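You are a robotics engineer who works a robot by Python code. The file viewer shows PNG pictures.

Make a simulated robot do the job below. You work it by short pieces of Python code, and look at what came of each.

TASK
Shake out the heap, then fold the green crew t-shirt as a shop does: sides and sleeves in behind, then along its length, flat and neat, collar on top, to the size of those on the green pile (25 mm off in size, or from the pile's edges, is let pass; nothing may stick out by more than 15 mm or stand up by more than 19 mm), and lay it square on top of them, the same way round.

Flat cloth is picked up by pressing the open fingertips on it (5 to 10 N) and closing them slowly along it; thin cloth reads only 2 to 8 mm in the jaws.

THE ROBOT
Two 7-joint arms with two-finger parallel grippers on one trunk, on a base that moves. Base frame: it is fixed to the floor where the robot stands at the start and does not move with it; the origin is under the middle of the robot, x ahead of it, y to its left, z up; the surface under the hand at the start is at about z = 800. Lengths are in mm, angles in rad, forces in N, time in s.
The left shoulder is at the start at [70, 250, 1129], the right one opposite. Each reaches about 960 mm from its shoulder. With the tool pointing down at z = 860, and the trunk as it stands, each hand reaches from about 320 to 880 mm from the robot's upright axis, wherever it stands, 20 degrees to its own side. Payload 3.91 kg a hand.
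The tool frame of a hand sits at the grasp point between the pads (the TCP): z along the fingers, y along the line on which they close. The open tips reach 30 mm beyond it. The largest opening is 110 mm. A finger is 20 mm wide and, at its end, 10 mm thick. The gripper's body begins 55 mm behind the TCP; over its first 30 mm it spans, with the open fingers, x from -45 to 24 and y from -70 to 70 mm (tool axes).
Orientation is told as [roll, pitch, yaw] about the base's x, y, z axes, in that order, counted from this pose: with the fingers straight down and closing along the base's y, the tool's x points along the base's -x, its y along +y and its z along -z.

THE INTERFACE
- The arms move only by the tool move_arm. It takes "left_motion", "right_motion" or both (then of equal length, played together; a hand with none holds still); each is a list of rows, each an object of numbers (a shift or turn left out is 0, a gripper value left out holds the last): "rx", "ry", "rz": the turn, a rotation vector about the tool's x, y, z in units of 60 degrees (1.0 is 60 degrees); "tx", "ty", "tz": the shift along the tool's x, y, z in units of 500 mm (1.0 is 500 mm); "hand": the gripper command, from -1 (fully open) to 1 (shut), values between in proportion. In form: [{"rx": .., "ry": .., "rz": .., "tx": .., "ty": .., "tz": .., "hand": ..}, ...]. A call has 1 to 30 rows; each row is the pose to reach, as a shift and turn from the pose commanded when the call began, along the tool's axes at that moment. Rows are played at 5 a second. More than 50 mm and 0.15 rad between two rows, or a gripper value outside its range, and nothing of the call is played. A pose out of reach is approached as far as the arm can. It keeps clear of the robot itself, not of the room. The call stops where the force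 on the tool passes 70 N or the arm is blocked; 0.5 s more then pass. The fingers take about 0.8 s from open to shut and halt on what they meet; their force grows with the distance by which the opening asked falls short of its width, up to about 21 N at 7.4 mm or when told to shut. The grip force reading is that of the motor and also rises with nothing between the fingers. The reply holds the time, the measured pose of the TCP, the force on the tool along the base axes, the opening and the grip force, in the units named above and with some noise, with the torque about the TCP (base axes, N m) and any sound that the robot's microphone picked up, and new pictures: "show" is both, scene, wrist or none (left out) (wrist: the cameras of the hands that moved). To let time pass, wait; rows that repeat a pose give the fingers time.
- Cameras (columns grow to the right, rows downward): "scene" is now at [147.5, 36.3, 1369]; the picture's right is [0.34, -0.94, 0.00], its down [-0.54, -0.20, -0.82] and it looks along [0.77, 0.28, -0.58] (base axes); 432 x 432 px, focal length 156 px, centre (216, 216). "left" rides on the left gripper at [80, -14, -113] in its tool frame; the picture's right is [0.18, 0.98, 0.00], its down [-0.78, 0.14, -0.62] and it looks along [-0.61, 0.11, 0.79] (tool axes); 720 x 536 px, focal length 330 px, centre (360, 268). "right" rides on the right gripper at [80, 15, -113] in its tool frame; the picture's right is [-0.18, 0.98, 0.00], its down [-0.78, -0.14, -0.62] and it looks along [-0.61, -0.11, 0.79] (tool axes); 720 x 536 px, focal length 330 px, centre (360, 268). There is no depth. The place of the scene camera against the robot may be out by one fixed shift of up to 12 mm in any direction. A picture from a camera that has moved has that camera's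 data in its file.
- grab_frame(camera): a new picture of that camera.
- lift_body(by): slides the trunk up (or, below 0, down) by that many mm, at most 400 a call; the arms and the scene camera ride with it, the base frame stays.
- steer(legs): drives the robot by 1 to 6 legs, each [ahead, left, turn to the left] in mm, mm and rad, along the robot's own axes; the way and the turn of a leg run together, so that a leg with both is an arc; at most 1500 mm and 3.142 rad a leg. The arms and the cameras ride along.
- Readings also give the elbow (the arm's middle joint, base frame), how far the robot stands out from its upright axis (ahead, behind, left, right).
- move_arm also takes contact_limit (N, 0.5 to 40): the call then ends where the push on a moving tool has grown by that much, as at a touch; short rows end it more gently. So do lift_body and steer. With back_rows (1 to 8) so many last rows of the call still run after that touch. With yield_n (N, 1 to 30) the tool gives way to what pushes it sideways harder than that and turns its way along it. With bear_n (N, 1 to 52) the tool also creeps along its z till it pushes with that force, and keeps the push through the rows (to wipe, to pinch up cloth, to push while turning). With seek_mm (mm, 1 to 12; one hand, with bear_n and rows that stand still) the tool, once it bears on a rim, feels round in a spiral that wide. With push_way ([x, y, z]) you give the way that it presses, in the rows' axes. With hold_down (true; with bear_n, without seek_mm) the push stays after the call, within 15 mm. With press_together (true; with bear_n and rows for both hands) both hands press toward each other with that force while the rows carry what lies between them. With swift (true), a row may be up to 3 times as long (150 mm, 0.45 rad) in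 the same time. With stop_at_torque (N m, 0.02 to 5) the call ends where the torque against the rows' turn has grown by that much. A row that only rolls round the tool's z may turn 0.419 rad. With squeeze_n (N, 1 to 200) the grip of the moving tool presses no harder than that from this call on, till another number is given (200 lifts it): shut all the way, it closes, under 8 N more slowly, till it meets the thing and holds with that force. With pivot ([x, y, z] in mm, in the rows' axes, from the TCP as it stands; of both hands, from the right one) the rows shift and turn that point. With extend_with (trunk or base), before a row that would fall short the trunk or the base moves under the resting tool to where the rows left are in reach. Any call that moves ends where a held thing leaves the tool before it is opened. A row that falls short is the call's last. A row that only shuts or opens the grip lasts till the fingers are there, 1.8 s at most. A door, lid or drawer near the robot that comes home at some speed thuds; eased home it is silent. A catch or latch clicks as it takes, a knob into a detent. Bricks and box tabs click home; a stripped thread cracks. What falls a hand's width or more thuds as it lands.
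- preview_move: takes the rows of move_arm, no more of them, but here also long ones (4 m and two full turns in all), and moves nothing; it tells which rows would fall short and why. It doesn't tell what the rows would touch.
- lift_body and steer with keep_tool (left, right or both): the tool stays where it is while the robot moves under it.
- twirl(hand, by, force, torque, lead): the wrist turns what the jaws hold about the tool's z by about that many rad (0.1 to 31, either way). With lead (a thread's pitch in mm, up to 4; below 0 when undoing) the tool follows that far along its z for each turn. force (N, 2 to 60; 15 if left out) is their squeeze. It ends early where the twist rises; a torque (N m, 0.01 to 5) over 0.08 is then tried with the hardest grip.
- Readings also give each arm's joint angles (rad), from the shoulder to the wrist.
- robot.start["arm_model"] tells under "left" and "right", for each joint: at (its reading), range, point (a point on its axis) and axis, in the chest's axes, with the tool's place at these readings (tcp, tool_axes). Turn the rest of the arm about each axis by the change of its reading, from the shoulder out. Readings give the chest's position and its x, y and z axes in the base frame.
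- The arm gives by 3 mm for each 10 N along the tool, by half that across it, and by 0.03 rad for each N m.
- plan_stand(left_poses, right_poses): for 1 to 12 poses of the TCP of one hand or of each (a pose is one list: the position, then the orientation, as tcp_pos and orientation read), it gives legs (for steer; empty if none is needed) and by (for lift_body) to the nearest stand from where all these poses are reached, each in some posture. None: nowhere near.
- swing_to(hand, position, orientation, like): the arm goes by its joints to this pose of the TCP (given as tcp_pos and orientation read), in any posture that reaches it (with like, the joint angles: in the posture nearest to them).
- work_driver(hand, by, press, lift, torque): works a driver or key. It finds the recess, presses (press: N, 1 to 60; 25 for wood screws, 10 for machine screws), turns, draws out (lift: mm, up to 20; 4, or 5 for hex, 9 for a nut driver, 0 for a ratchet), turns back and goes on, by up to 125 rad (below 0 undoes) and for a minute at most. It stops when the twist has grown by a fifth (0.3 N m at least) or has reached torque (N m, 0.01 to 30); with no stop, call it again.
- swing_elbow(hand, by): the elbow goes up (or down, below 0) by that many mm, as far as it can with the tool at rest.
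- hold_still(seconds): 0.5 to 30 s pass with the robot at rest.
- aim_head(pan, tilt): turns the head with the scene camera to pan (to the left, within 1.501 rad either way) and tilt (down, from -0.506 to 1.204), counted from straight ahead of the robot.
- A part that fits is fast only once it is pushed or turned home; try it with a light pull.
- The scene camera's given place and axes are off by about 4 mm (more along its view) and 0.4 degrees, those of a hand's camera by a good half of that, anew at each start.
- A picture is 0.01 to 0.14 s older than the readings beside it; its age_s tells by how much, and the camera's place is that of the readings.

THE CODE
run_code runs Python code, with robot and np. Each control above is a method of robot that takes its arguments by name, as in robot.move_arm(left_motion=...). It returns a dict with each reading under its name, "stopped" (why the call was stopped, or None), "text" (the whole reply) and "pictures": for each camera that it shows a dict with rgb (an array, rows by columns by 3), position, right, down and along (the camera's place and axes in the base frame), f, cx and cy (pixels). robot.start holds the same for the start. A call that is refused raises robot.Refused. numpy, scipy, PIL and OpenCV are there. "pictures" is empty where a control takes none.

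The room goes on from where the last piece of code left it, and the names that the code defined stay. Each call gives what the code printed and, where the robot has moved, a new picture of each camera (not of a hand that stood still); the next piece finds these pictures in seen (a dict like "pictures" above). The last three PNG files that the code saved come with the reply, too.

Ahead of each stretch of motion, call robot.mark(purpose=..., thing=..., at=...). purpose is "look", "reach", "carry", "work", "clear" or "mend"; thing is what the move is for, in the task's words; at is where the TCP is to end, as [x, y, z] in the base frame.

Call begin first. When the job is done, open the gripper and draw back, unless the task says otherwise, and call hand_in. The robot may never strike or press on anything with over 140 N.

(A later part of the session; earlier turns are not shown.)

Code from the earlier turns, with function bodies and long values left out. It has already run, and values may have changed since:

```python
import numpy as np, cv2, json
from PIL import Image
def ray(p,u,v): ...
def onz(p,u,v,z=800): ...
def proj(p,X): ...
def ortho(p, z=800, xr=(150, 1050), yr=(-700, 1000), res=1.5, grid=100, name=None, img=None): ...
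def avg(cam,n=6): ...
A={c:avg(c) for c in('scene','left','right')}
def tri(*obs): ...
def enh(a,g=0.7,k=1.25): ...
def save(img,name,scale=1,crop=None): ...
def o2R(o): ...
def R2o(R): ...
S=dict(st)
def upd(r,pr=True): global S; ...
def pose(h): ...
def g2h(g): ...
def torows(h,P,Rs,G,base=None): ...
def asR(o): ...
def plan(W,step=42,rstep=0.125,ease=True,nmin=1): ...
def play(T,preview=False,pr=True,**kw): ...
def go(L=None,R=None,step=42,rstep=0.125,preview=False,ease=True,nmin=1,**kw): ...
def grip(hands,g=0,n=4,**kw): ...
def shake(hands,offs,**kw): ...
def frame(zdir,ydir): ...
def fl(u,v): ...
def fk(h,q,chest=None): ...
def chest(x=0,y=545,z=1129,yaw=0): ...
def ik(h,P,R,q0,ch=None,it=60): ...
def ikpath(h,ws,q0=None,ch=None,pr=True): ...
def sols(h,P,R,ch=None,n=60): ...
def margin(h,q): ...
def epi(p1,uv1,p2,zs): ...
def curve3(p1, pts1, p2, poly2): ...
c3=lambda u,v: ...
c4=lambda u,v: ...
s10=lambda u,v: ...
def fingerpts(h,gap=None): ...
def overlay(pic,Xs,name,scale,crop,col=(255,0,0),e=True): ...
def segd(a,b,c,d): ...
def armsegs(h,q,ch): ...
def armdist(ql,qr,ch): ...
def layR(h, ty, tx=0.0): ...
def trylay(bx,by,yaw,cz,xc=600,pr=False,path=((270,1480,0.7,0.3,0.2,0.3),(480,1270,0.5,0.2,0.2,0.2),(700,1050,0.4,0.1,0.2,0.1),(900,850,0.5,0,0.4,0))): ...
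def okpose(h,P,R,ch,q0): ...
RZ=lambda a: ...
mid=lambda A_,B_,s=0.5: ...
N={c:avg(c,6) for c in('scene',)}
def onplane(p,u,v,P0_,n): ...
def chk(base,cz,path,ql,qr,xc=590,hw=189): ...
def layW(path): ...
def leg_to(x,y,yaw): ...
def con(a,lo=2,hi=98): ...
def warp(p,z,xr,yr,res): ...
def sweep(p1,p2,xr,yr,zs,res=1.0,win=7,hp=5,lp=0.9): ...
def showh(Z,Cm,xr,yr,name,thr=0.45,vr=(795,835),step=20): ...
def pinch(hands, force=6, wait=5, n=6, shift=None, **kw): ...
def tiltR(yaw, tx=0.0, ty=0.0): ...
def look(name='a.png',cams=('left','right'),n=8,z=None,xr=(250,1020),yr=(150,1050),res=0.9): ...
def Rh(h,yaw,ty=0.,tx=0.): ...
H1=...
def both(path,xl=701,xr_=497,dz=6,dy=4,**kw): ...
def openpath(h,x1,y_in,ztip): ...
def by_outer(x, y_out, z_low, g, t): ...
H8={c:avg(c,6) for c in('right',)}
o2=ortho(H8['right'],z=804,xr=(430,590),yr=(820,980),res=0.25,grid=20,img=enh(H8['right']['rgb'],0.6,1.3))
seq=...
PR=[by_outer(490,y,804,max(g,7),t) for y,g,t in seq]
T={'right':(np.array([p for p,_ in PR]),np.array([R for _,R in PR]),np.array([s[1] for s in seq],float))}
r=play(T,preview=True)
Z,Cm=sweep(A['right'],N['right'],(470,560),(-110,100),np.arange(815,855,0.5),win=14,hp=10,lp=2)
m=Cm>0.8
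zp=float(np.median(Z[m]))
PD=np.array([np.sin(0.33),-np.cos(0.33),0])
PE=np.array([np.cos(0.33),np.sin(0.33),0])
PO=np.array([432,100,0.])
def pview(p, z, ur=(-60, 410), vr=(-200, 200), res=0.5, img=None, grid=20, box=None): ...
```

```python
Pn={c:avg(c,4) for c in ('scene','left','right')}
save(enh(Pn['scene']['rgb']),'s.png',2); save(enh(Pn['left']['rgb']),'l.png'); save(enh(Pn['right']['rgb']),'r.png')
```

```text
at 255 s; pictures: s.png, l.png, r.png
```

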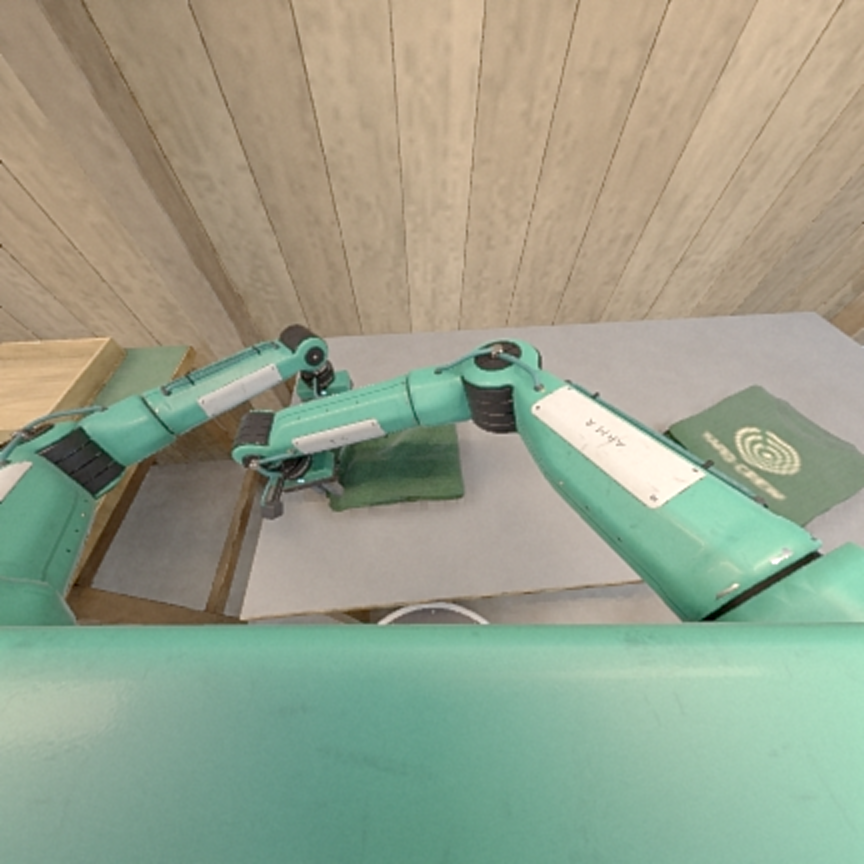

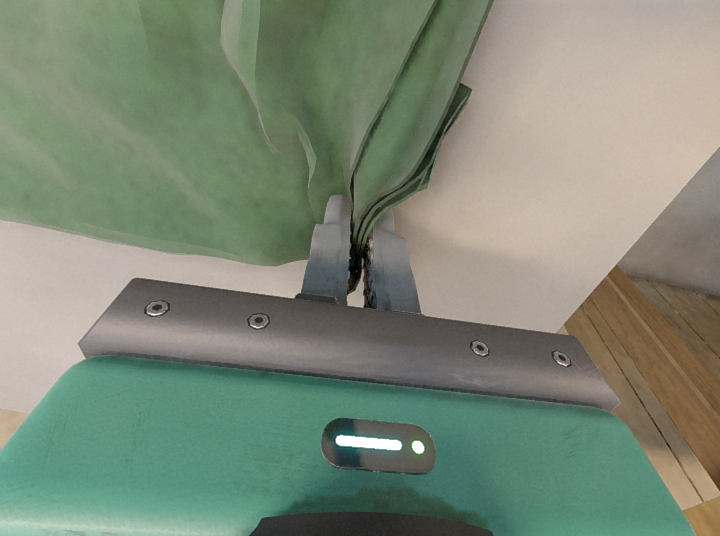

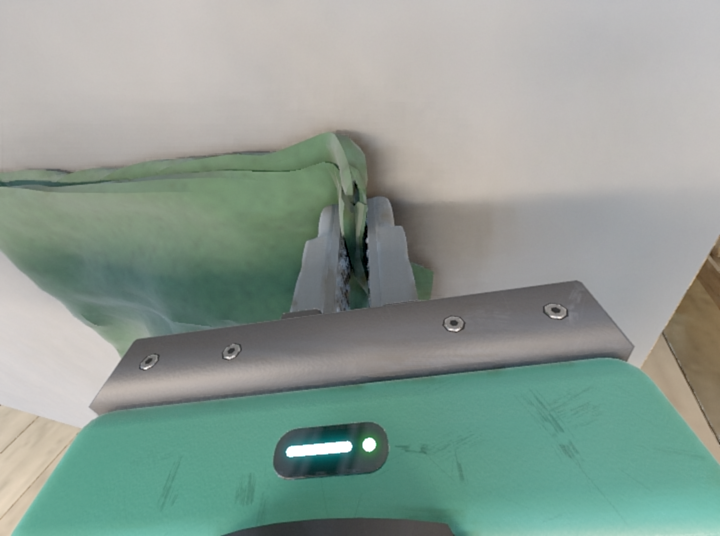

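```python
PYAW=0.33
def pf(u,v,z): return PO*np.array([1,1,0])+u*PD+v*PE+np.array([0,0,z])
print(PO,PD,PE)
def pR(t,yaw=PYAW):
    # fingers lean back toward the fold (toward -PD) by t
    return RZ(yaw)@tiltR(0,0,t)
ql0=S['left_joint angles']; qr0=S['right_joint angles']
def trial(ub,vb,cz,hd=0.33,pr=False,tend=0.65):
    b=pf(ub,vb,0); ch=chest(b[0]-4,b[1],cz,hd); ql=np.array(ql0); qr=np.array(qr0); out=[]
    for u,z,t in [(-15,1200,0),(0,1150,0.05),(100,1090,0.25),(200,1000,0.45),(305,885,tend),(400,930,tend)]:
        ql,e1,r1,el=ik('left',pf(u,105,z),pR(t),ql,ch,100); qr,e2,r2,er=ik('right',pf(u,-105,z),pR(t),qr,ch,100)
        out.append((max(e1,e2),max(r1,r2),armdist(ql,qr,ch)))
        if pr: print(u,z,'L',ql.round(2),round(e1),el.round(),'R',qr.round(2),round(e2),er.round(),'d',round(out[-1][2]))
    o=np.array(out); return b[:2].round(),o[:,0].max().round(1),o[:,1].max().round(3),o[:,2].min().round()
for cz in (1215,1300):
    for ub in (20,80,140,200):
        for vb in (-520,-570):
            print(cz,ub,vb,trial(ub,vb,cz))
```

```text
[432. 100.   0.] [ 0.32404303 -0.94604234  0.        ] [0.94604234 0.32404303 0.        ]
1215 20 -520 (array([-53., -87.]), np.float64(353.4), np.float64(0.391), np.float64(183.0))
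1215 20 -570 (array([-101., -104.]), np.float64(353.1), np.float64(0.37), np.float64(165.0))
1215 80 -520 (array([ -34., -144.]), np.float64(392.7), np.float64(0.47), np.float64(178.0))
1215 80 -570 (array([ -81., -160.]), np.float64(293.5), np.float64(0.311), np.float64(159.0))
1215 140 -520 (array([ -15., -201.]), np.float64(219.1), np.float64(0.266), np.float64(169.0))
1215 140 -570 (array([ -62., -217.]), np.float64(327.5), np.float64(0.384), np.float64(150.0))
1215 200 -520 (array([   5., -258.]), np.float64(150.6), np.float64(0.174), np.float64(158.0))
1215 200 -570 (array([ -42., -274.]), np.float64(267.5), np.float64(0.323), np.float64(138.0))
1300 20 -520 (array([-53., -87.]), np.float64(362.4), np.float64(0.392), np.float64(184.0))
1300 20 -570 (array([-101., -104.]), np.float64(448.4), np.float64(0.48), np.float64(167.0))
1300 80 -520 (array([ -34., -144.]), np.float64(396.1), np.float64(0.475), np.float64(178.0))
1300 80 -570 (array([ -81., -160.]), np.float64(388.6), np.float64(0.421), np.float64(161.0))
1300 140 -520 (array([ -15., -201.]), np.float64(336.3), np.float64(0.418), np.float64(170.0))
1300 140 -570 (array([ -62., -217.]), np.float64(227.9), np.float64(0.224), np.float64(153.0))
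1300 200 -520 (array([   5., -258.]), np.float64(278.1), np.float64(0.326), np.float64(158.0))
1300 200 -570 (array([ -42., -274.]), np.float64(268.9), np.float64(0.306), np.float64(140.0))
at 255 s; pictures: none, as the robot has not moved
```

```python
print(trial(140,-540,1215,pr=True))
print(trial(140,-540,1215,pr=True,tend=0.4))
print(trial(200,-520,1150,pr=True,tend=0.4))
print(trial(200,-520,1215,hd=0,pr=True,tend=0.4))
```

```text
-15 1200 L [ 1.61  0.48 -1.18  1.41  1.55 -1.99  0.94] 0 [ 237.  325. 1241.] R [ 1.85 -0.06 -1.41  1.56 -1.28  1.72 -1.48] 0 [ 458. -262. 1331.] d 162
0 1150 L [ 1.53  0.45 -1.18  1.45  1.46 -1.98  0.96] 0 [ 246.  317. 1210.] R [ 1.76  0.01 -1.44  1.67 -1.37  1.63 -1.45] 0 [ 477. -283. 1294.] d 165
100 1090 L [ 1.53  0.2  -1.35  1.31  1.36 -1.98  1.06] 0 [ 304.  233. 1205.] R [ 1.58  0.36 -1.43  2.01 -1.51  1.45 -1.48] 0 [ 511. -416. 1224.] d 178
200 1000 L [ 1.45 -0.13 -1.5   0.97  1.21 -1.97  1.05] 0 [ 342.  109. 1172.] R [ 1.34  0.74 -1.45  2.2  -1.67  1.2  -1.71] 0 [ 479. -567. 1146.] d 177
305 885 L [ 1.26 -0.38 -1.54  0.31  0.9  -1.89  0.88] 201 [ 332.    3. 1108.] R [ 1.05  1.07 -1.49  2.12 -1.6   0.84 -2.24] 0 [ 395. -687. 1111.] d 246
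400 930 L [ 1.28 -0.38 -1.24  0.34  0.64 -1.99  0.92] 332 [ 339.    6. 1137.] R [ 1.09  1.3  -1.43  2.12 -1.32  0.93 -2.52] 0 [ 341. -747. 1159.] d 304
(array([ -33., -207.]), np.float64(331.8), np.float64(0.399), np.float64(162.0))
-15 1200 L [ 1.61  0.48 -1.18  1.41  1.55 -1.99  0.94] 0 [ 237.  325. 1241.] R [ 1.85 -0.06 -1.41  1.56 -1.28  1.72 -1.48] 0 [ 458. -262. 1331.] d 162
0 1150 L [ 1.53  0.45 -1.18  1.45  1.46 -1.98  0.96] 0 [ 246.  317. 1210.] R [ 1.76  0.01 -1.44  1.67 -1.37  1.63 -1.45] 0 [ 477. -283. 1294.] d 165
100 1090 L [ 1.53  0.2  -1.35  1.31  1.36 -1.98  1.06] 0 [ 304.  233. 1205.] R [ 1.58  0.36 -1.43  2.01 -1.51  1.45 -1.48] 0 [ 511. -416. 1224.] d 178
200 1000 L [ 1.45 -0.13 -1.5   0.97  1.21 -1.97  1.05] 0 [ 342.  109. 1172.] R [ 1.34  0.74 -1.45  2.2  -1.67  1.2  -1.71] 0 [ 479. -567. 1146.] d 177
305 885 L [ 1.31 -0.38 -1.57  0.37  1.12 -1.71  0.89] 96 [ 336.    4. 1122.] R [ 1.15  0.98 -1.55  2.16 -1.78  1.06 -1.99] 0 [ 422. -657. 1118.] d 225
400 930 L [ 1.38 -0.38 -1.56  0.22  1.16 -1.78  0.91] 297 [ 341.    6. 1149.] R [ 1.22  1.23 -1.5   2.18 -1.57  1.1  -2.26] 0 [ 367. -728. 1163.] d 328
(array([ -33., -207.]), np.float64(297.2), np.float64(0.375), np.float64(162.0))
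-15 1200 L [ 1.81  0.61 -1.31  1.43  1.72 -1.99  0.87] 0 [ 228.  306. 1237.] R [ 1.94 -0.23 -1.31  1.33 -1.25  1.81 -1.49] 0 [ 452. -256. 1295.] d 154
0 1150 L [ 1.71  0.6  -1.29  1.49  1.64 -1.97  0.92] 0 [ 239.  305. 1207.] R [ 1.83 -0.16 -1.33  1.49 -1.33  1.74 -1.44] 0 [ 479. -274. 1256.] d 160
100 1090 L [ 1.7   0.36 -1.44  1.44  1.55 -1.98  1.07] 0 [ 306.  235. 1203.] R [ 1.63  0.17 -1.29  1.9  -1.47  1.58 -1.39] 0 [ 540. -393. 1178.] d 178
200 1000 L [ 1.62  0.06 -1.59  1.24  1.45 -1.98  1.14] 0 [ 364.  132. 1172.] R [ 1.36  0.54 -1.29  2.19 -1.64  1.37 -1.52] 0 [ 538. -543. 1082.] d 186
305 885 L [ 1.37 -0.21 -1.5   0.91  1.17 -1.9   1.09] 0 [ 380.   24. 1076.] R [ 1.15  0.84 -1.38  2.25 -1.79  1.25 -1.78] 0 [ 486. -661. 1039.] d 182
400 930 L [ 1.49 -0.38 -1.57  0.48  1.28 -1.86  0.97] 101 [ 385.  -43. 1122.] R [ 1.2   1.12 -1.3   2.3  -1.56  1.27 -2.01] 0 [ 434. -749. 1086.] d 246
(array([   5., -258.]), np.float64(100.6), np.float64(0.139), np.float64(154.0))
-15 1200 L [ 1.64  1.14 -1.2   1.79  1.71 -1.99  1.01] 0 [ 253.  346. 1238.] R [ 2.16 -0.38 -1.57  1.19 -0.98  1.5  -1.79] 84 [ 372. -343. 1419.] d 173
0 1150 L [ 1.51  1.12 -1.16  1.84  1.62 -1.96  1.05] 0 [ 262.  342. 1213.] R [ 2.   -0.38 -1.57  1.31 -1.13  1.44 -1.71] 53 [ 401. -343. 1369.] d 171
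100 1090 L [ 1.52  0.85 -1.36  1.8   1.5  -1.99  1.25] 0 [ 349.  278. 1208.] R [ 1.85 -0.14 -1.65  1.7  -1.28  1.17 -1.67] 0 [ 449. -434. 1324.] d 196
200 1000 L [ 1.47  0.54 -1.54  1.59  1.4  -1.99  1.37] 0 [ 423.  178. 1182.] R [ 1.67  0.18 -1.79  1.93 -1.46  0.91 -1.77] 0 [ 467. -561. 1250.] d 203
305 885 L [ 1.2   0.26 -1.4   1.29  1.11 -1.92  1.31] 0 [ 438.   76. 1079.] R [ 1.53  0.37 -1.96  1.94 -1.61  0.83 -1.94] 0 [ 450. -638. 1194.] d 200
400 930 L [ 1.3   0.02 -1.39  1.01  1.14 -1.95  1.27] 0 [ 458.  -22. 1113.] R [ 1.62  0.61 -1.95  2.01 -1.44  0.9  -2.18] 0 [ 409. -724. 1226.] d 198
(array([   5., -258.]), np.float64(84.5), np.float64(0.137), np.float64(171.0))
at 255 s; pictures: none, as the robot has not moved
```

```python
import time,itertools
def trial2(bx,by,cz,hd,tl=0.5,tr=0.5,pr=False,marg=True):
    ch=chest(bx-4,by,cz,hd); ql=np.array(ql0); qr=np.array(qr0); out=[]
    for u,z,f in [(-15,1185,0),(120,1070,0.4),(305,885,1),(345,925,0.85)]:
        ql,e1,r1,el=ik('left',pf(u,105,z),pR(tl*f),ql,ch,50); qr,e2,r2,er=ik('right',pf(u,-105,z),pR(tr*f),qr,ch,50)
        out.append((max(e1,e2),max(r1,r2),armdist(ql,qr,ch),min(ql[1],qr[1]),ql[3]))
        if pr: print(u,z,'L',ql.round(2),round(e1),el.round(),'R',qr.round(2),round(e2),er.round(),'d',round(out[-1][2]))
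        if out[-1][0]>3 and not pr: return None
    o=np.array(out); return o[:,2].min().round(),o[:,3].min().round(2),o[:,4].min().round(2)
t0=time.time()
for cz in (1130,1215):
  for hd in (-0.1,0.05,0.2):
    for bx in (-40,20):
      for by in (-20,-80,-140,-200,-260):
        r=trial2(bx,by,cz,hd)
        if r: print(cz,hd,bx,by,r)
print(time.time()-t0)
```

```text
1130 -0.1 -40 -80 (np.float64(191.0), np.float64(-0.24), np.float64(0.56))
1130 -0.1 -40 -140 (np.float64(194.0), np.float64(-0.36), np.float64(0.84))
1130 -0.1 20 -20 (np.float64(204.0), np.float64(-0.3), np.float64(0.67))
1130 -0.1 20 -80 (np.float64(208.0), np.float64(-0.23), np.float64(0.95))
1130 -0.1 20 -140 (np.float64(193.0), np.float64(-0.38), np.float64(1.15))
1130 0.05 -40 -140 (np.float64(180.0), np.float64(-0.33), np.float64(0.5))
1130 0.05 -40 -200 (np.float64(176.0), np.float64(-0.36), np.float64(0.77))
1130 0.05 20 -80 (np.float64(199.0), np.float64(-0.35), np.float64(0.69))
1130 0.05 20 -140 (np.float64(199.0), np.float64(-0.24), np.float64(0.94))
1130 0.05 20 -200 (np.float64(187.0), np.float64(-0.38), np.float64(1.11))
1130 0.2 -40 -260 (np.float64(149.0), np.float64(-0.36), np.float64(0.66))
1130 0.2 20 -200 (np.float64(182.0), np.float64(-0.24), np.float64(0.9))
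1130 0.2 20 -260 (np.float64(164.0), np.float64(-0.38), np.float64(1.05))
1215 -0.1 -40 -80 (np.float64(187.0), np.float64(-0.28), np.float64(0.45))
1215 -0.1 -40 -140 (np.float64(195.0), np.float64(-0.34), np.float64(0.78))
1215 -0.1 20 -20 (np.float64(201.0), np.float64(-0.33), np.float64(0.58))
1215 -0.1 20 -80 (np.float64(206.0), np.float64(-0.23), np.float64(0.89))
1215 -0.1 20 -140 (np.float64(190.0), np.float64(-0.38), np.float64(1.1))
1215 0.05 -40 -200 (np.float64(179.0), np.float64(-0.34), np.float64(0.7))
1215 0.05 20 -140 (np.float64(201.0), np.float64(-0.24), np.float64(0.88))
1215 0.05 20 -200 (np.float64(189.0), np.float64(-0.38), np.float64(1.06))
1215 0.2 -40 -260 (np.float64(154.0), np.float64(-0.33), np.float64(0.57))
1215 0.2 20 -200 (np.float64(184.0), np.float64(-0.26), np.float64(0.84))
1215 0.2 20 -260 (np.float64(167.0), np.float64(-0.37), np.float64(1.0))
1.3369615077972412
at 255 s; pictures: none, as the robot has not moved
```

```python
def stroke_wp(path,off=np.zeros(3),dl=np.array([3.5,0,6.]),hv=105.5):
    L=[(pf(u,hv,z)+off+dl*np.array([0,0,1]),pR(t),g) for u,z,t,g in path]
    R=[(pf(u,-hv,z)+off,pR(t),g) for u,z,t,g in path]
    return L,R
path=[(-15,1190,0,0),(0,1135,0.05,0),(120,1050,0.25,0),(230,950,0.5,0),(305,882,0.6,0),(345,925,0.55,0)]
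for bx,by in [(0,-100),(20,-100),(20,-130),(35,-110)]:
    off=np.array([56.5-bx,722.6-by,0]); L,R=stroke_wp(path,off)
    print(bx,by,trial2(bx,by,1215,-0.098,0.6,0.6)); r=go(L=L,R=R,preview=True)
```

```text
0 -100 (np.float64(201.0), np.float64(-0.26), np.float64(0.76))
24 rows; every row is in reach
20 -100 (np.float64(206.0), np.float64(-0.27), np.float64(0.88))
24 rows; every row is in reach
20 -130 (np.float64(194.0), np.float64(-0.35), np.float64(0.99))
24 rows; every row is in reach
35 -110 (np.float64(191.0), np.float64(-0.31), np.float64(0.99))
24 rows; every row is in reach
at 255 s; pictures: scene
```

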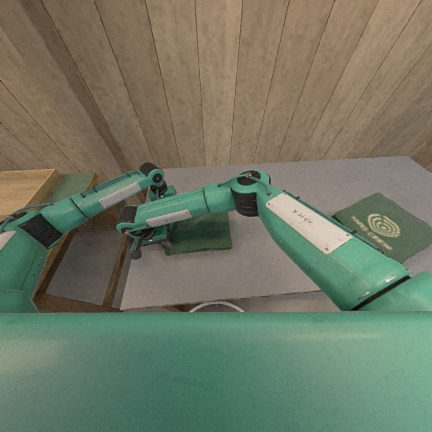

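```python
def pair(path,hv=105.5,dz=6):
    L=[];R=[]
    for x,y,z,ps,tl,tr in path:
        e=np.array([np.cos(ps),np.sin(ps),0]); c=np.array([x,y,z],float)
        L.append((c+hv*e+[0,0,dz],pR(tl,ps),0)); R.append((c-hv*e,pR(tr,ps),0))
    return L,R
robot.mark(purpose='carry',thing='folded green crew t-shirt',at=[480,884,965])
L,R=pair([(595,893,875,-0.02,-0.08,-0.2),(586,884,965,0.0,-0.05,-0.08)])
r=go(L=L,R=R,step=28)
```

```text
t 256.4 stopped: None
  left [692.6, 883.2, 968.6] [-0.053, 0.005, -0.007] F [-0.1, 0.1, -0.3] gap 7.3 gf 17.5 q [1.204, 0.709, -1.19, 1.658, 1.335, -1.684, 0.972] elb [467.0, 1184.2, 1110.1]
  right [482.0, 881.8, 962.3] [-0.077, 0.009, -0.003] F [0.1, -0.4, -0.1] gap 8.1 gf 15.2 q [1.487, -0.185, -1.656, 1.569, -1.642, 1.576, -1.477] elb [492.1, 525.9, 1182.1]
  base [56.5, 722.6, -0.098] chest [57.4, 728.7, 1215.6] []
at 256 s; pictures: scene, right, left
```

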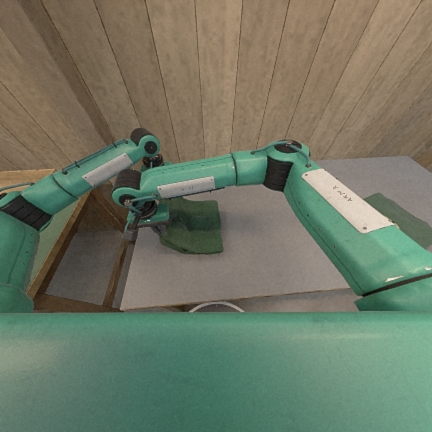

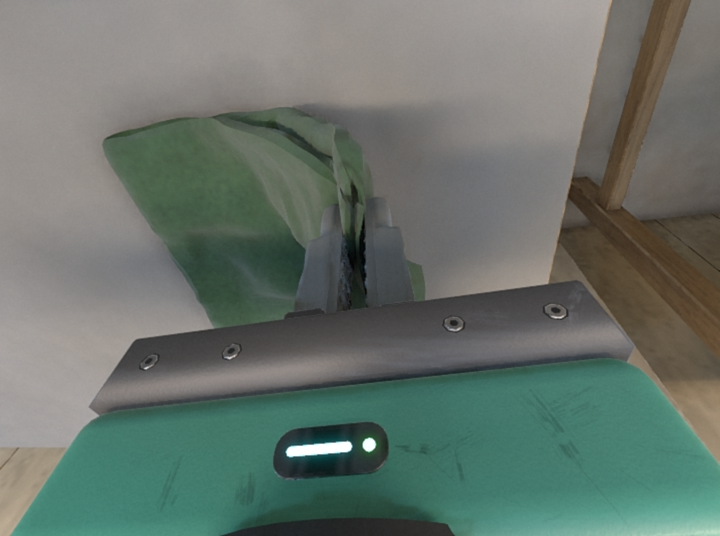

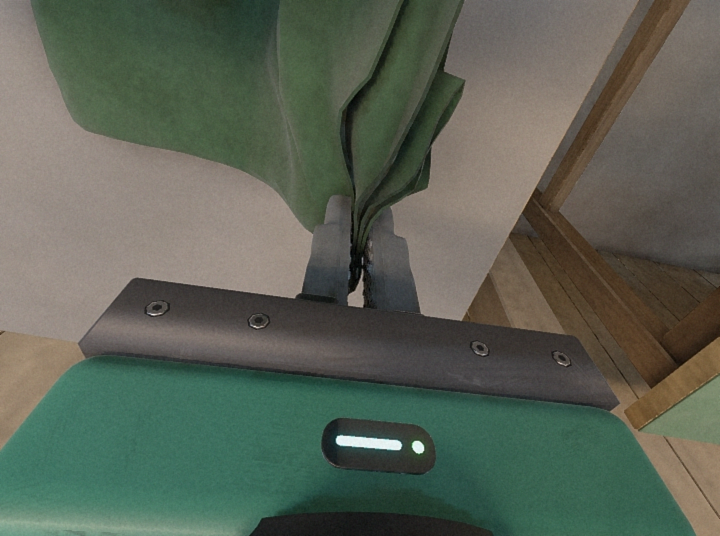

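```python
robot.mark(purpose='carry',thing='folded green crew t-shirt',at=[369,903,1195])
L,R=pair([(560,893,1085,0.06,0,0),(520,912,1160,0.19,0,0),(469,937,1195,0.33,0,0)])
r=go(L=L,R=R,step=26,preview=True)
if 'every row' in r['text']: r=go(L=L,R=R,step=26)
```

```text
13 rows; every row is in reach
t 259.7 stopped: None
  left [568.3, 969.9, 1201.5] [0.002, 0.0, 0.33] F [-0.6, -0.4, -1.0] gap 7.3 gf 17.2 q [1.862, 1.025, -1.429, 1.991, 1.873, -1.859, 1.45] elb [393.0, 1277.0, 1283.0]
  right [368.4, 902.6, 1194.8] [-0.002, -0.002, 0.323] F [0.3, -0.2, -0.2] gap 7.8 gf 14.8 q [1.908, -0.236, -1.344, 1.723, -1.23, 1.66, -1.553] elb [467.1, 547.1, 1347.8]
  base [56.5, 722.6, -0.098] chest [56.4, 729.1, 1215.9] []
at 260 s; pictures: scene, right, left
```

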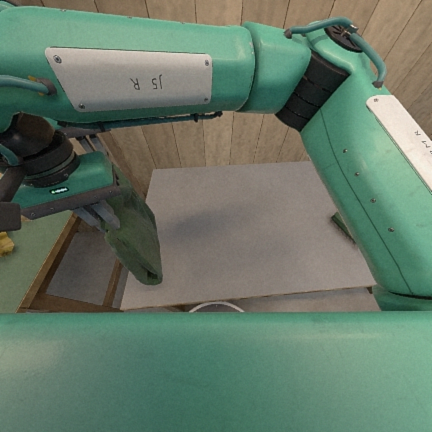

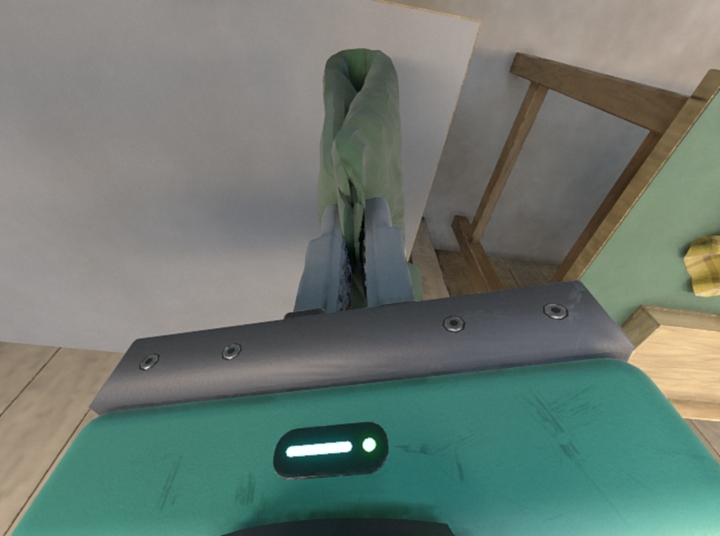

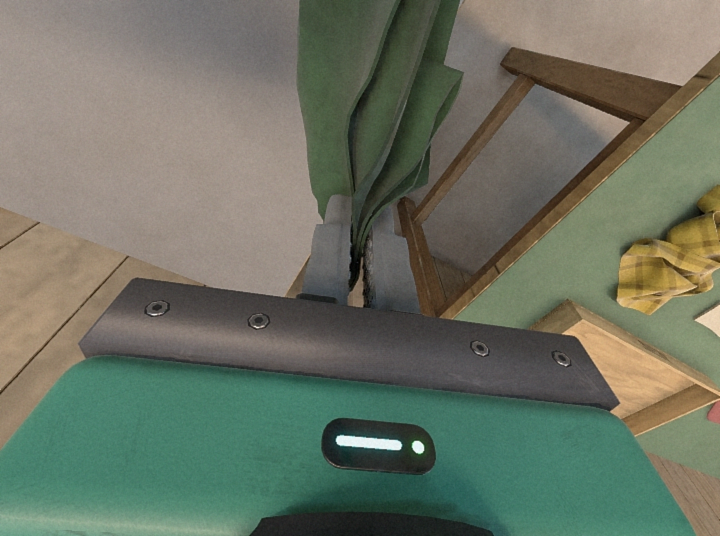

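```python
Hg={c:avg(c,8) for c in ('scene','left','right')}
save(enh(Hg['scene']['rgb']),'s.png',6,(70,160,200,300)); save(enh(Hg['right']['rgb']),'r.png',4,(270,20,470,270))
for z in (850,870,890,910):
    print(z,'right',[onz(Hg['right'],u,v,z).round() for u,v in [(326,62),(358,49),(395,62)]],'scene',[onz(Hg['scene'],u,v,z).round() for u,v in [(140,281),(150,285),(162,280),(153,213)]])
```

```text
850 right [array([342., 857., 850.]), array([323., 893., 850.]), array([330., 938., 850.])] scene [array([344., 967., 850.]), array([327., 930., 850.]), array([340., 891., 850.]), array([641., 962., 850.])]
870 right [array([339., 859., 870.]), array([322., 893., 870.]), array([328., 936., 870.])] scene [array([338., 958., 870.]), array([322., 923., 870.]), array([334., 885., 870.]), array([625., 953., 870.])]
890 right [array([337., 860., 890.]), array([320., 893., 890.]), array([326., 934., 890.])] scene [array([333., 950., 890.]), array([317., 916., 890.]), array([329., 879., 890.]), array([609., 945., 890.])]
910 right [array([335., 862., 910.]), array([319., 893., 910.]), array([324., 932., 910.])] scene [array([327., 941., 910.]), array([312., 908., 910.]), array([324., 873., 910.]), array([593., 936., 910.])]
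at 264 s; pictures: s.png, r.png
```

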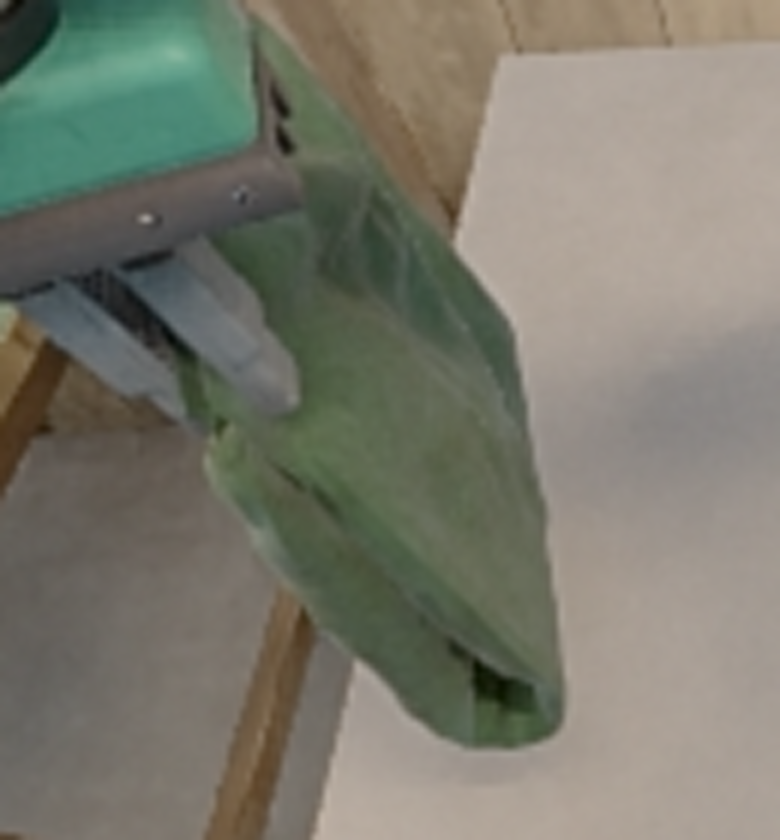

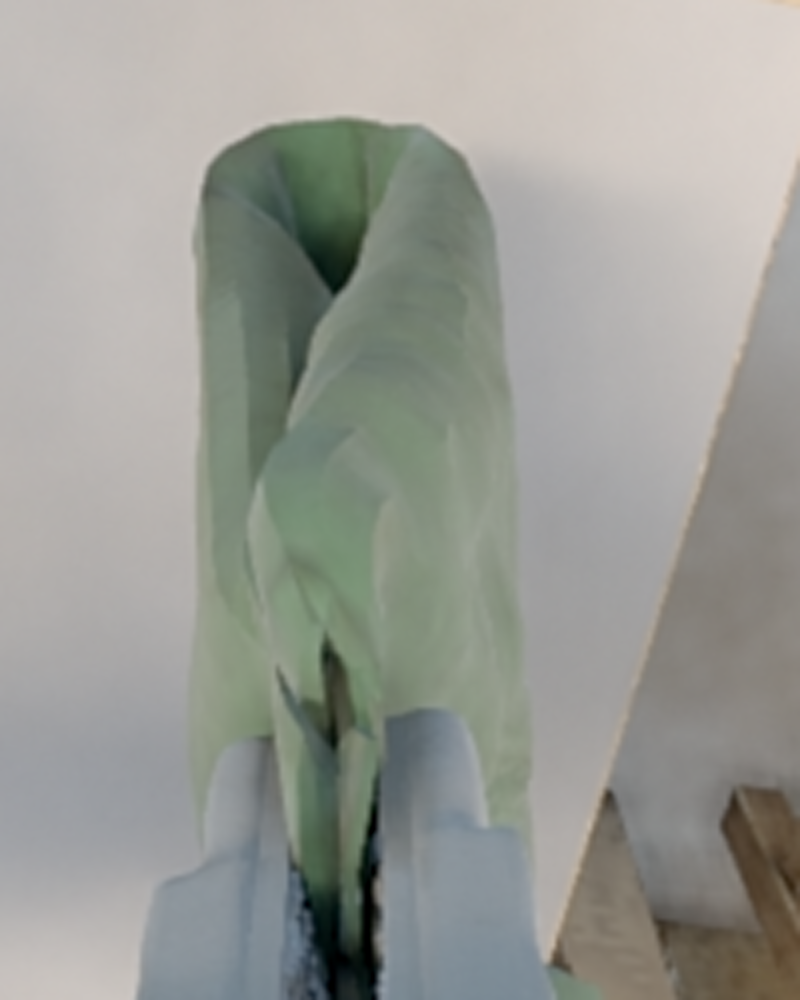

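```python
robot.mark(purpose='carry',thing='folded green crew t-shirt',at=[327,80,1195])
leg=leg_to(15,-100,-0.098); print(leg)
r=upd(robot.steer(legs=[leg])); print(r['text'][:400])
```

```text
[39.18494808462601, -822.7135284189784, 0.0]
t 268.6 stopped: None
  left [526.7, 152.2, 1201.3] [0.002, 0.0, 0.332] F [-0.8, -0.3, -0.6] gap 7.3 gf 17.1 q [1.861, 1.023, -1.429, 1.991, 1.873, -1.859, 1.45] elb [351.0, 460.3, 1282.9]
  right [326.5, 84.6, 1194.9] [0.003, -0.003, 0.33] F [0.3, 0.2, -0.6] gap 7.8 gf 15.3 q [1.906, -0.234, -1.342, 1.724, -1.234, 1.658, -1.559] elb [427.2, -271.1, 1347.0]
  base [10.5, -88.4, -0.102] chest [15.2, -89.6, 1215.8] []
clock: 268.6
left_tcp_pos: [526.7, 152.2, 1201.3]
left_orientation: [0.002, 0.0, 0.332]
left_ft_force: [-0.8, -0.3, -0.6]
left_torque: [0.01, 0.0, -0.05]
left_finger_gap: 7.3
left_grasp_force: 17.1
left_joint angles: [1.861, 1.023, -1.429, 1.991, 1.873, -1.859, 1.45]
left_elbow: [351.0, 460.3, 1282.9]
right_tcp_pos: [326.5, 84.6, 1194.9]
right_orientation: [0.003, -0.003, 0.33]
right_ft_force: [0.
at 269 s; pictures: scene, right, left
```

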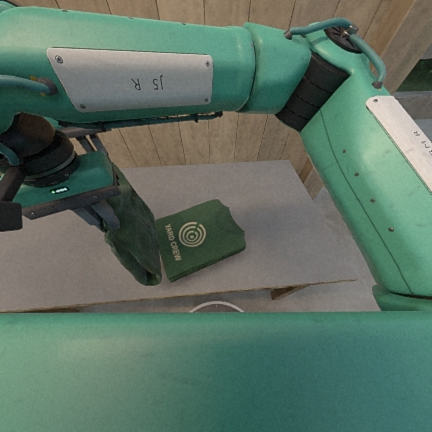

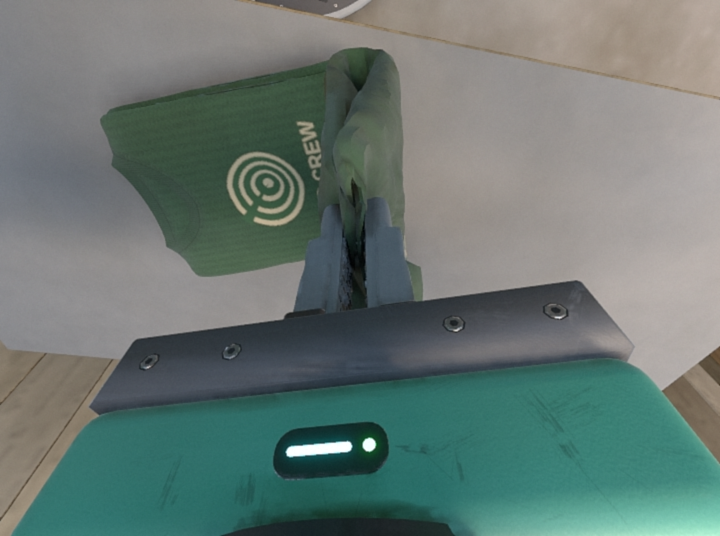

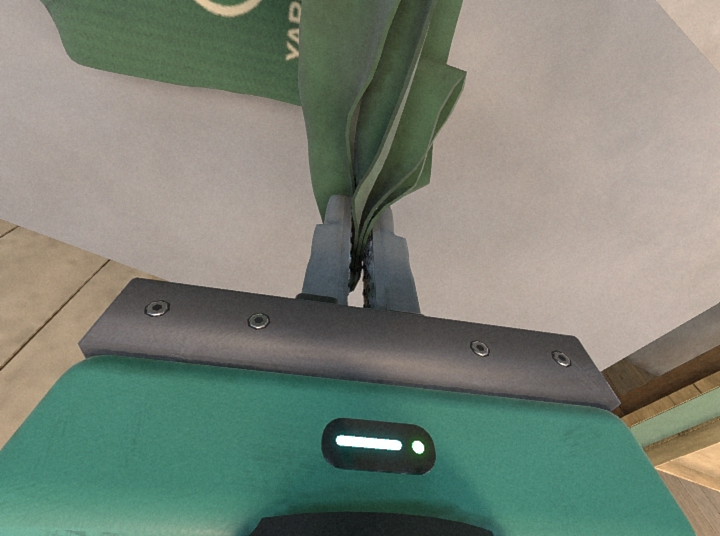

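```python
Pp={c:avg(c,10) for c in ('scene','left','right')}
box=[(-3,-139),(-3,138),(325,138),(346,72),(332,0),(346,-72),(325,-139)]
for c in Pp:
    Image.fromarray(pview(Pp[c],838,box=box)).save(c[0]+'.png')
def topf(P): d=np.array(P)-PO; return np.array([d@PD,d@PE,P[2]]).round(1)
print(topf(S['left_tcp_pos']),topf(S['right_tcp_pos']))
```

```text
[ -18.7  106.5 1201.3] [ -19.6 -104.8 1194.9]
at 270 s; pictures: s.png, l.png, r.png
```

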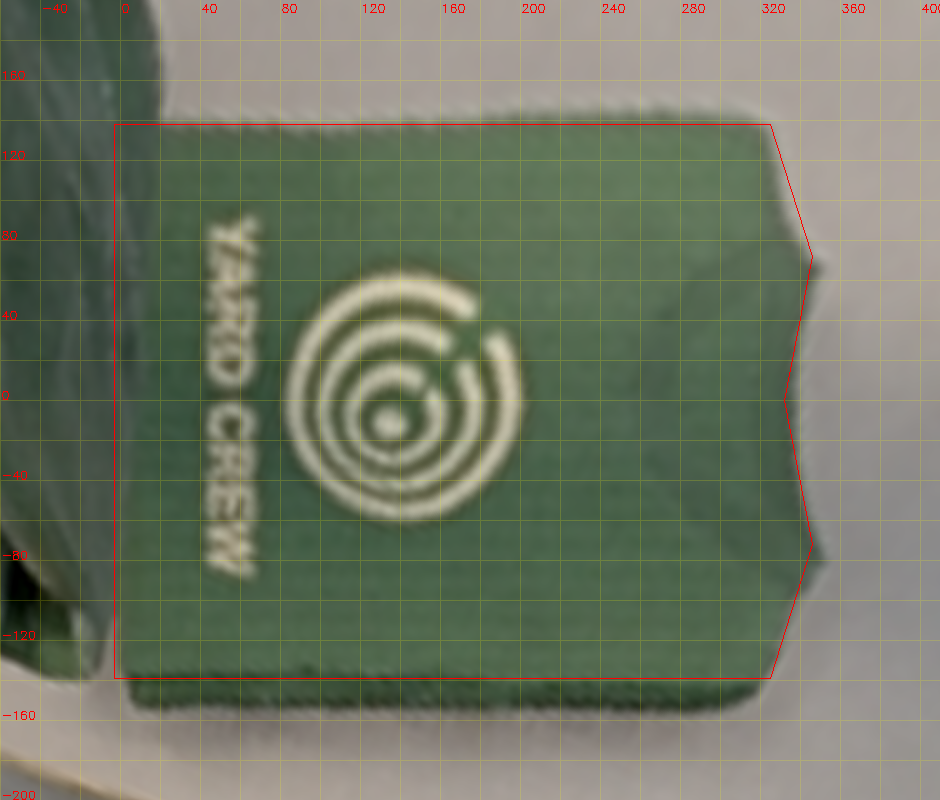

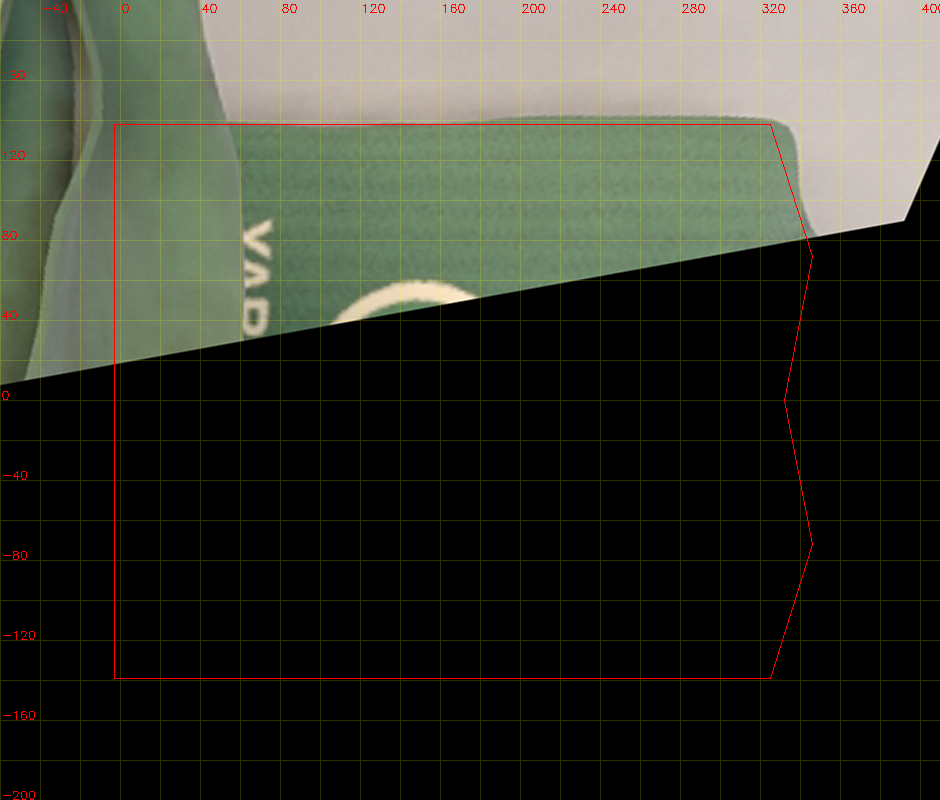

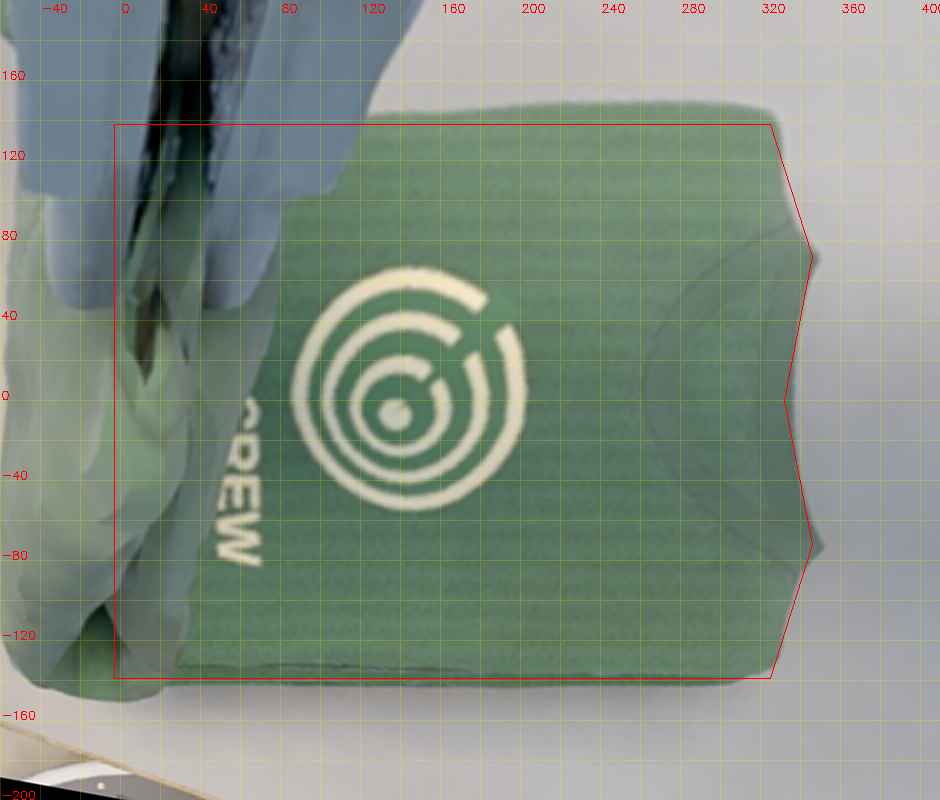

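```python
def stroke(path,hv=105.6,dlu=2,dlz=6,tipl=33):
    L=[];R=[]
    for u,z,t,v,g in path:
        uu=u+tipl*np.sin(t); zz=z+tipl*np.cos(t)
        L.append((pf(uu+dlu,v+hv,zz+dlz),pR(t),g)); R.append((pf(uu,v-hv,zz),pR(t),g))
    return L,R
P1=[(-12,1122,0.03,10,0),(30,1088,0.10,10,0),(115,1038,0.25,8,0),(195,962,0.42,6,0),(240,908,0.53,4.5,0)]
L,R=stroke(P1+[(286,862,0.62,4,0)]); r=go(L=L,R=R,step=22,preview=True)
if 'every row' in r['text']:
    L,R=stroke(P1); robot.mark(purpose='carry',thing='folded green crew t-shirt onto the green pile',at=[float(x) for x in R[-1][0].round()])
    r=go(L=L,R=R,step=22)
```

```text
23 rows; every row is in reach
t 275.0 stopped: None
  left [619.6, -108.2, 942.2] [0.529, -0.004, 0.328] F [-0.5, 0.0, 0.0] gap 7.3 gf 17.4 q [1.588, 0.087, -1.899, 1.23, 1.682, -1.796, 1.55] elb [504.0, 128.2, 1216.2]
  right [419.9, -174.5, 936.2] [0.529, -0.001, 0.33] F [-0.3, 0.3, -0.6] gap 7.8 gf 14.9 q [1.265, 0.698, -1.552, 2.114, -1.555, 1.105, -2.231] elb [335.1, -617.1, 1120.0]
  base [10.5, -88.5, -0.102] chest [15.7, -92.4, 1215.6] []
at 275 s; pictures: scene, right, left
```

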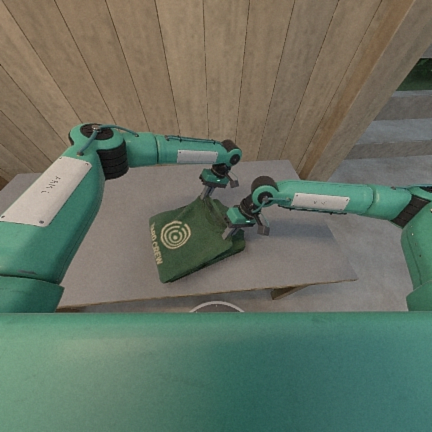

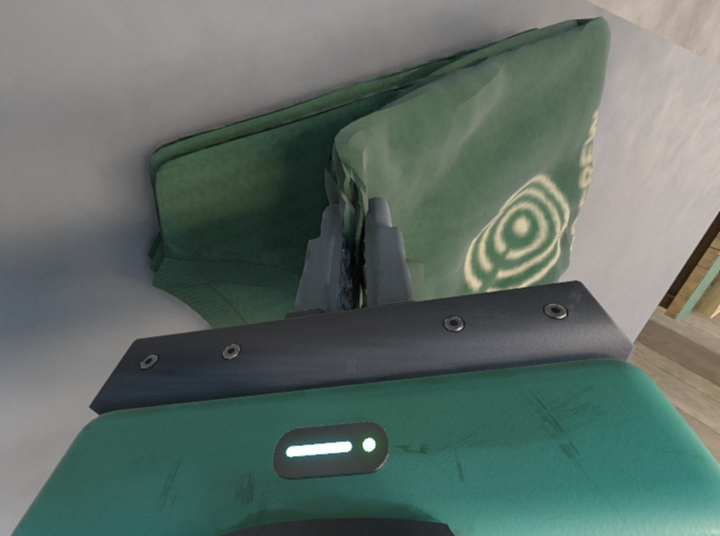

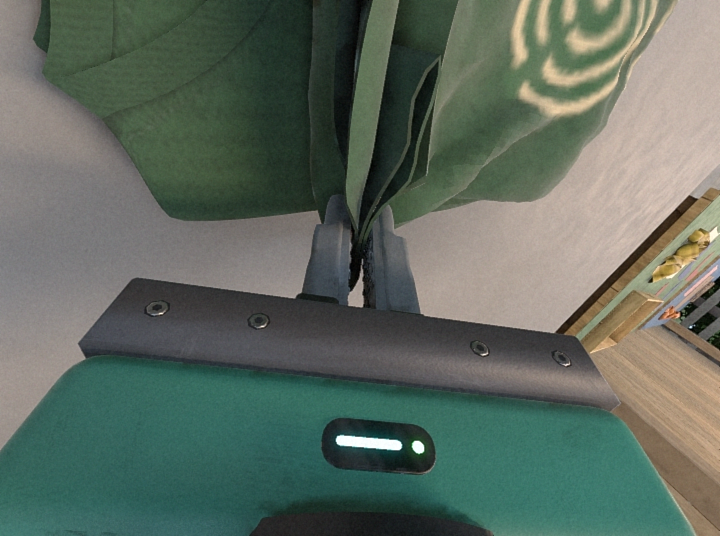

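```python
Q1={c:avg(c,10) for c in ('scene','left','right')}
Image.fromarray(pview(Q1['scene'],855,box=box)).save('s.png')
Image.fromarray(pview(Q1['right'],850,box=box)).save('r.png')
save(enh(Q1['scene']['rgb']),'l.png',7,(135,175,275,295))
print([topf(Q1[c]['position']) for c in Q1])
```

```text
[array([ 102. , -336.8, 1425.6]), array([ 326.7,   29.3, 1032.7]), array([ 300.6, -181.3, 1041.5])]
at 276 s; pictures: s.png, r.png, l.png
```

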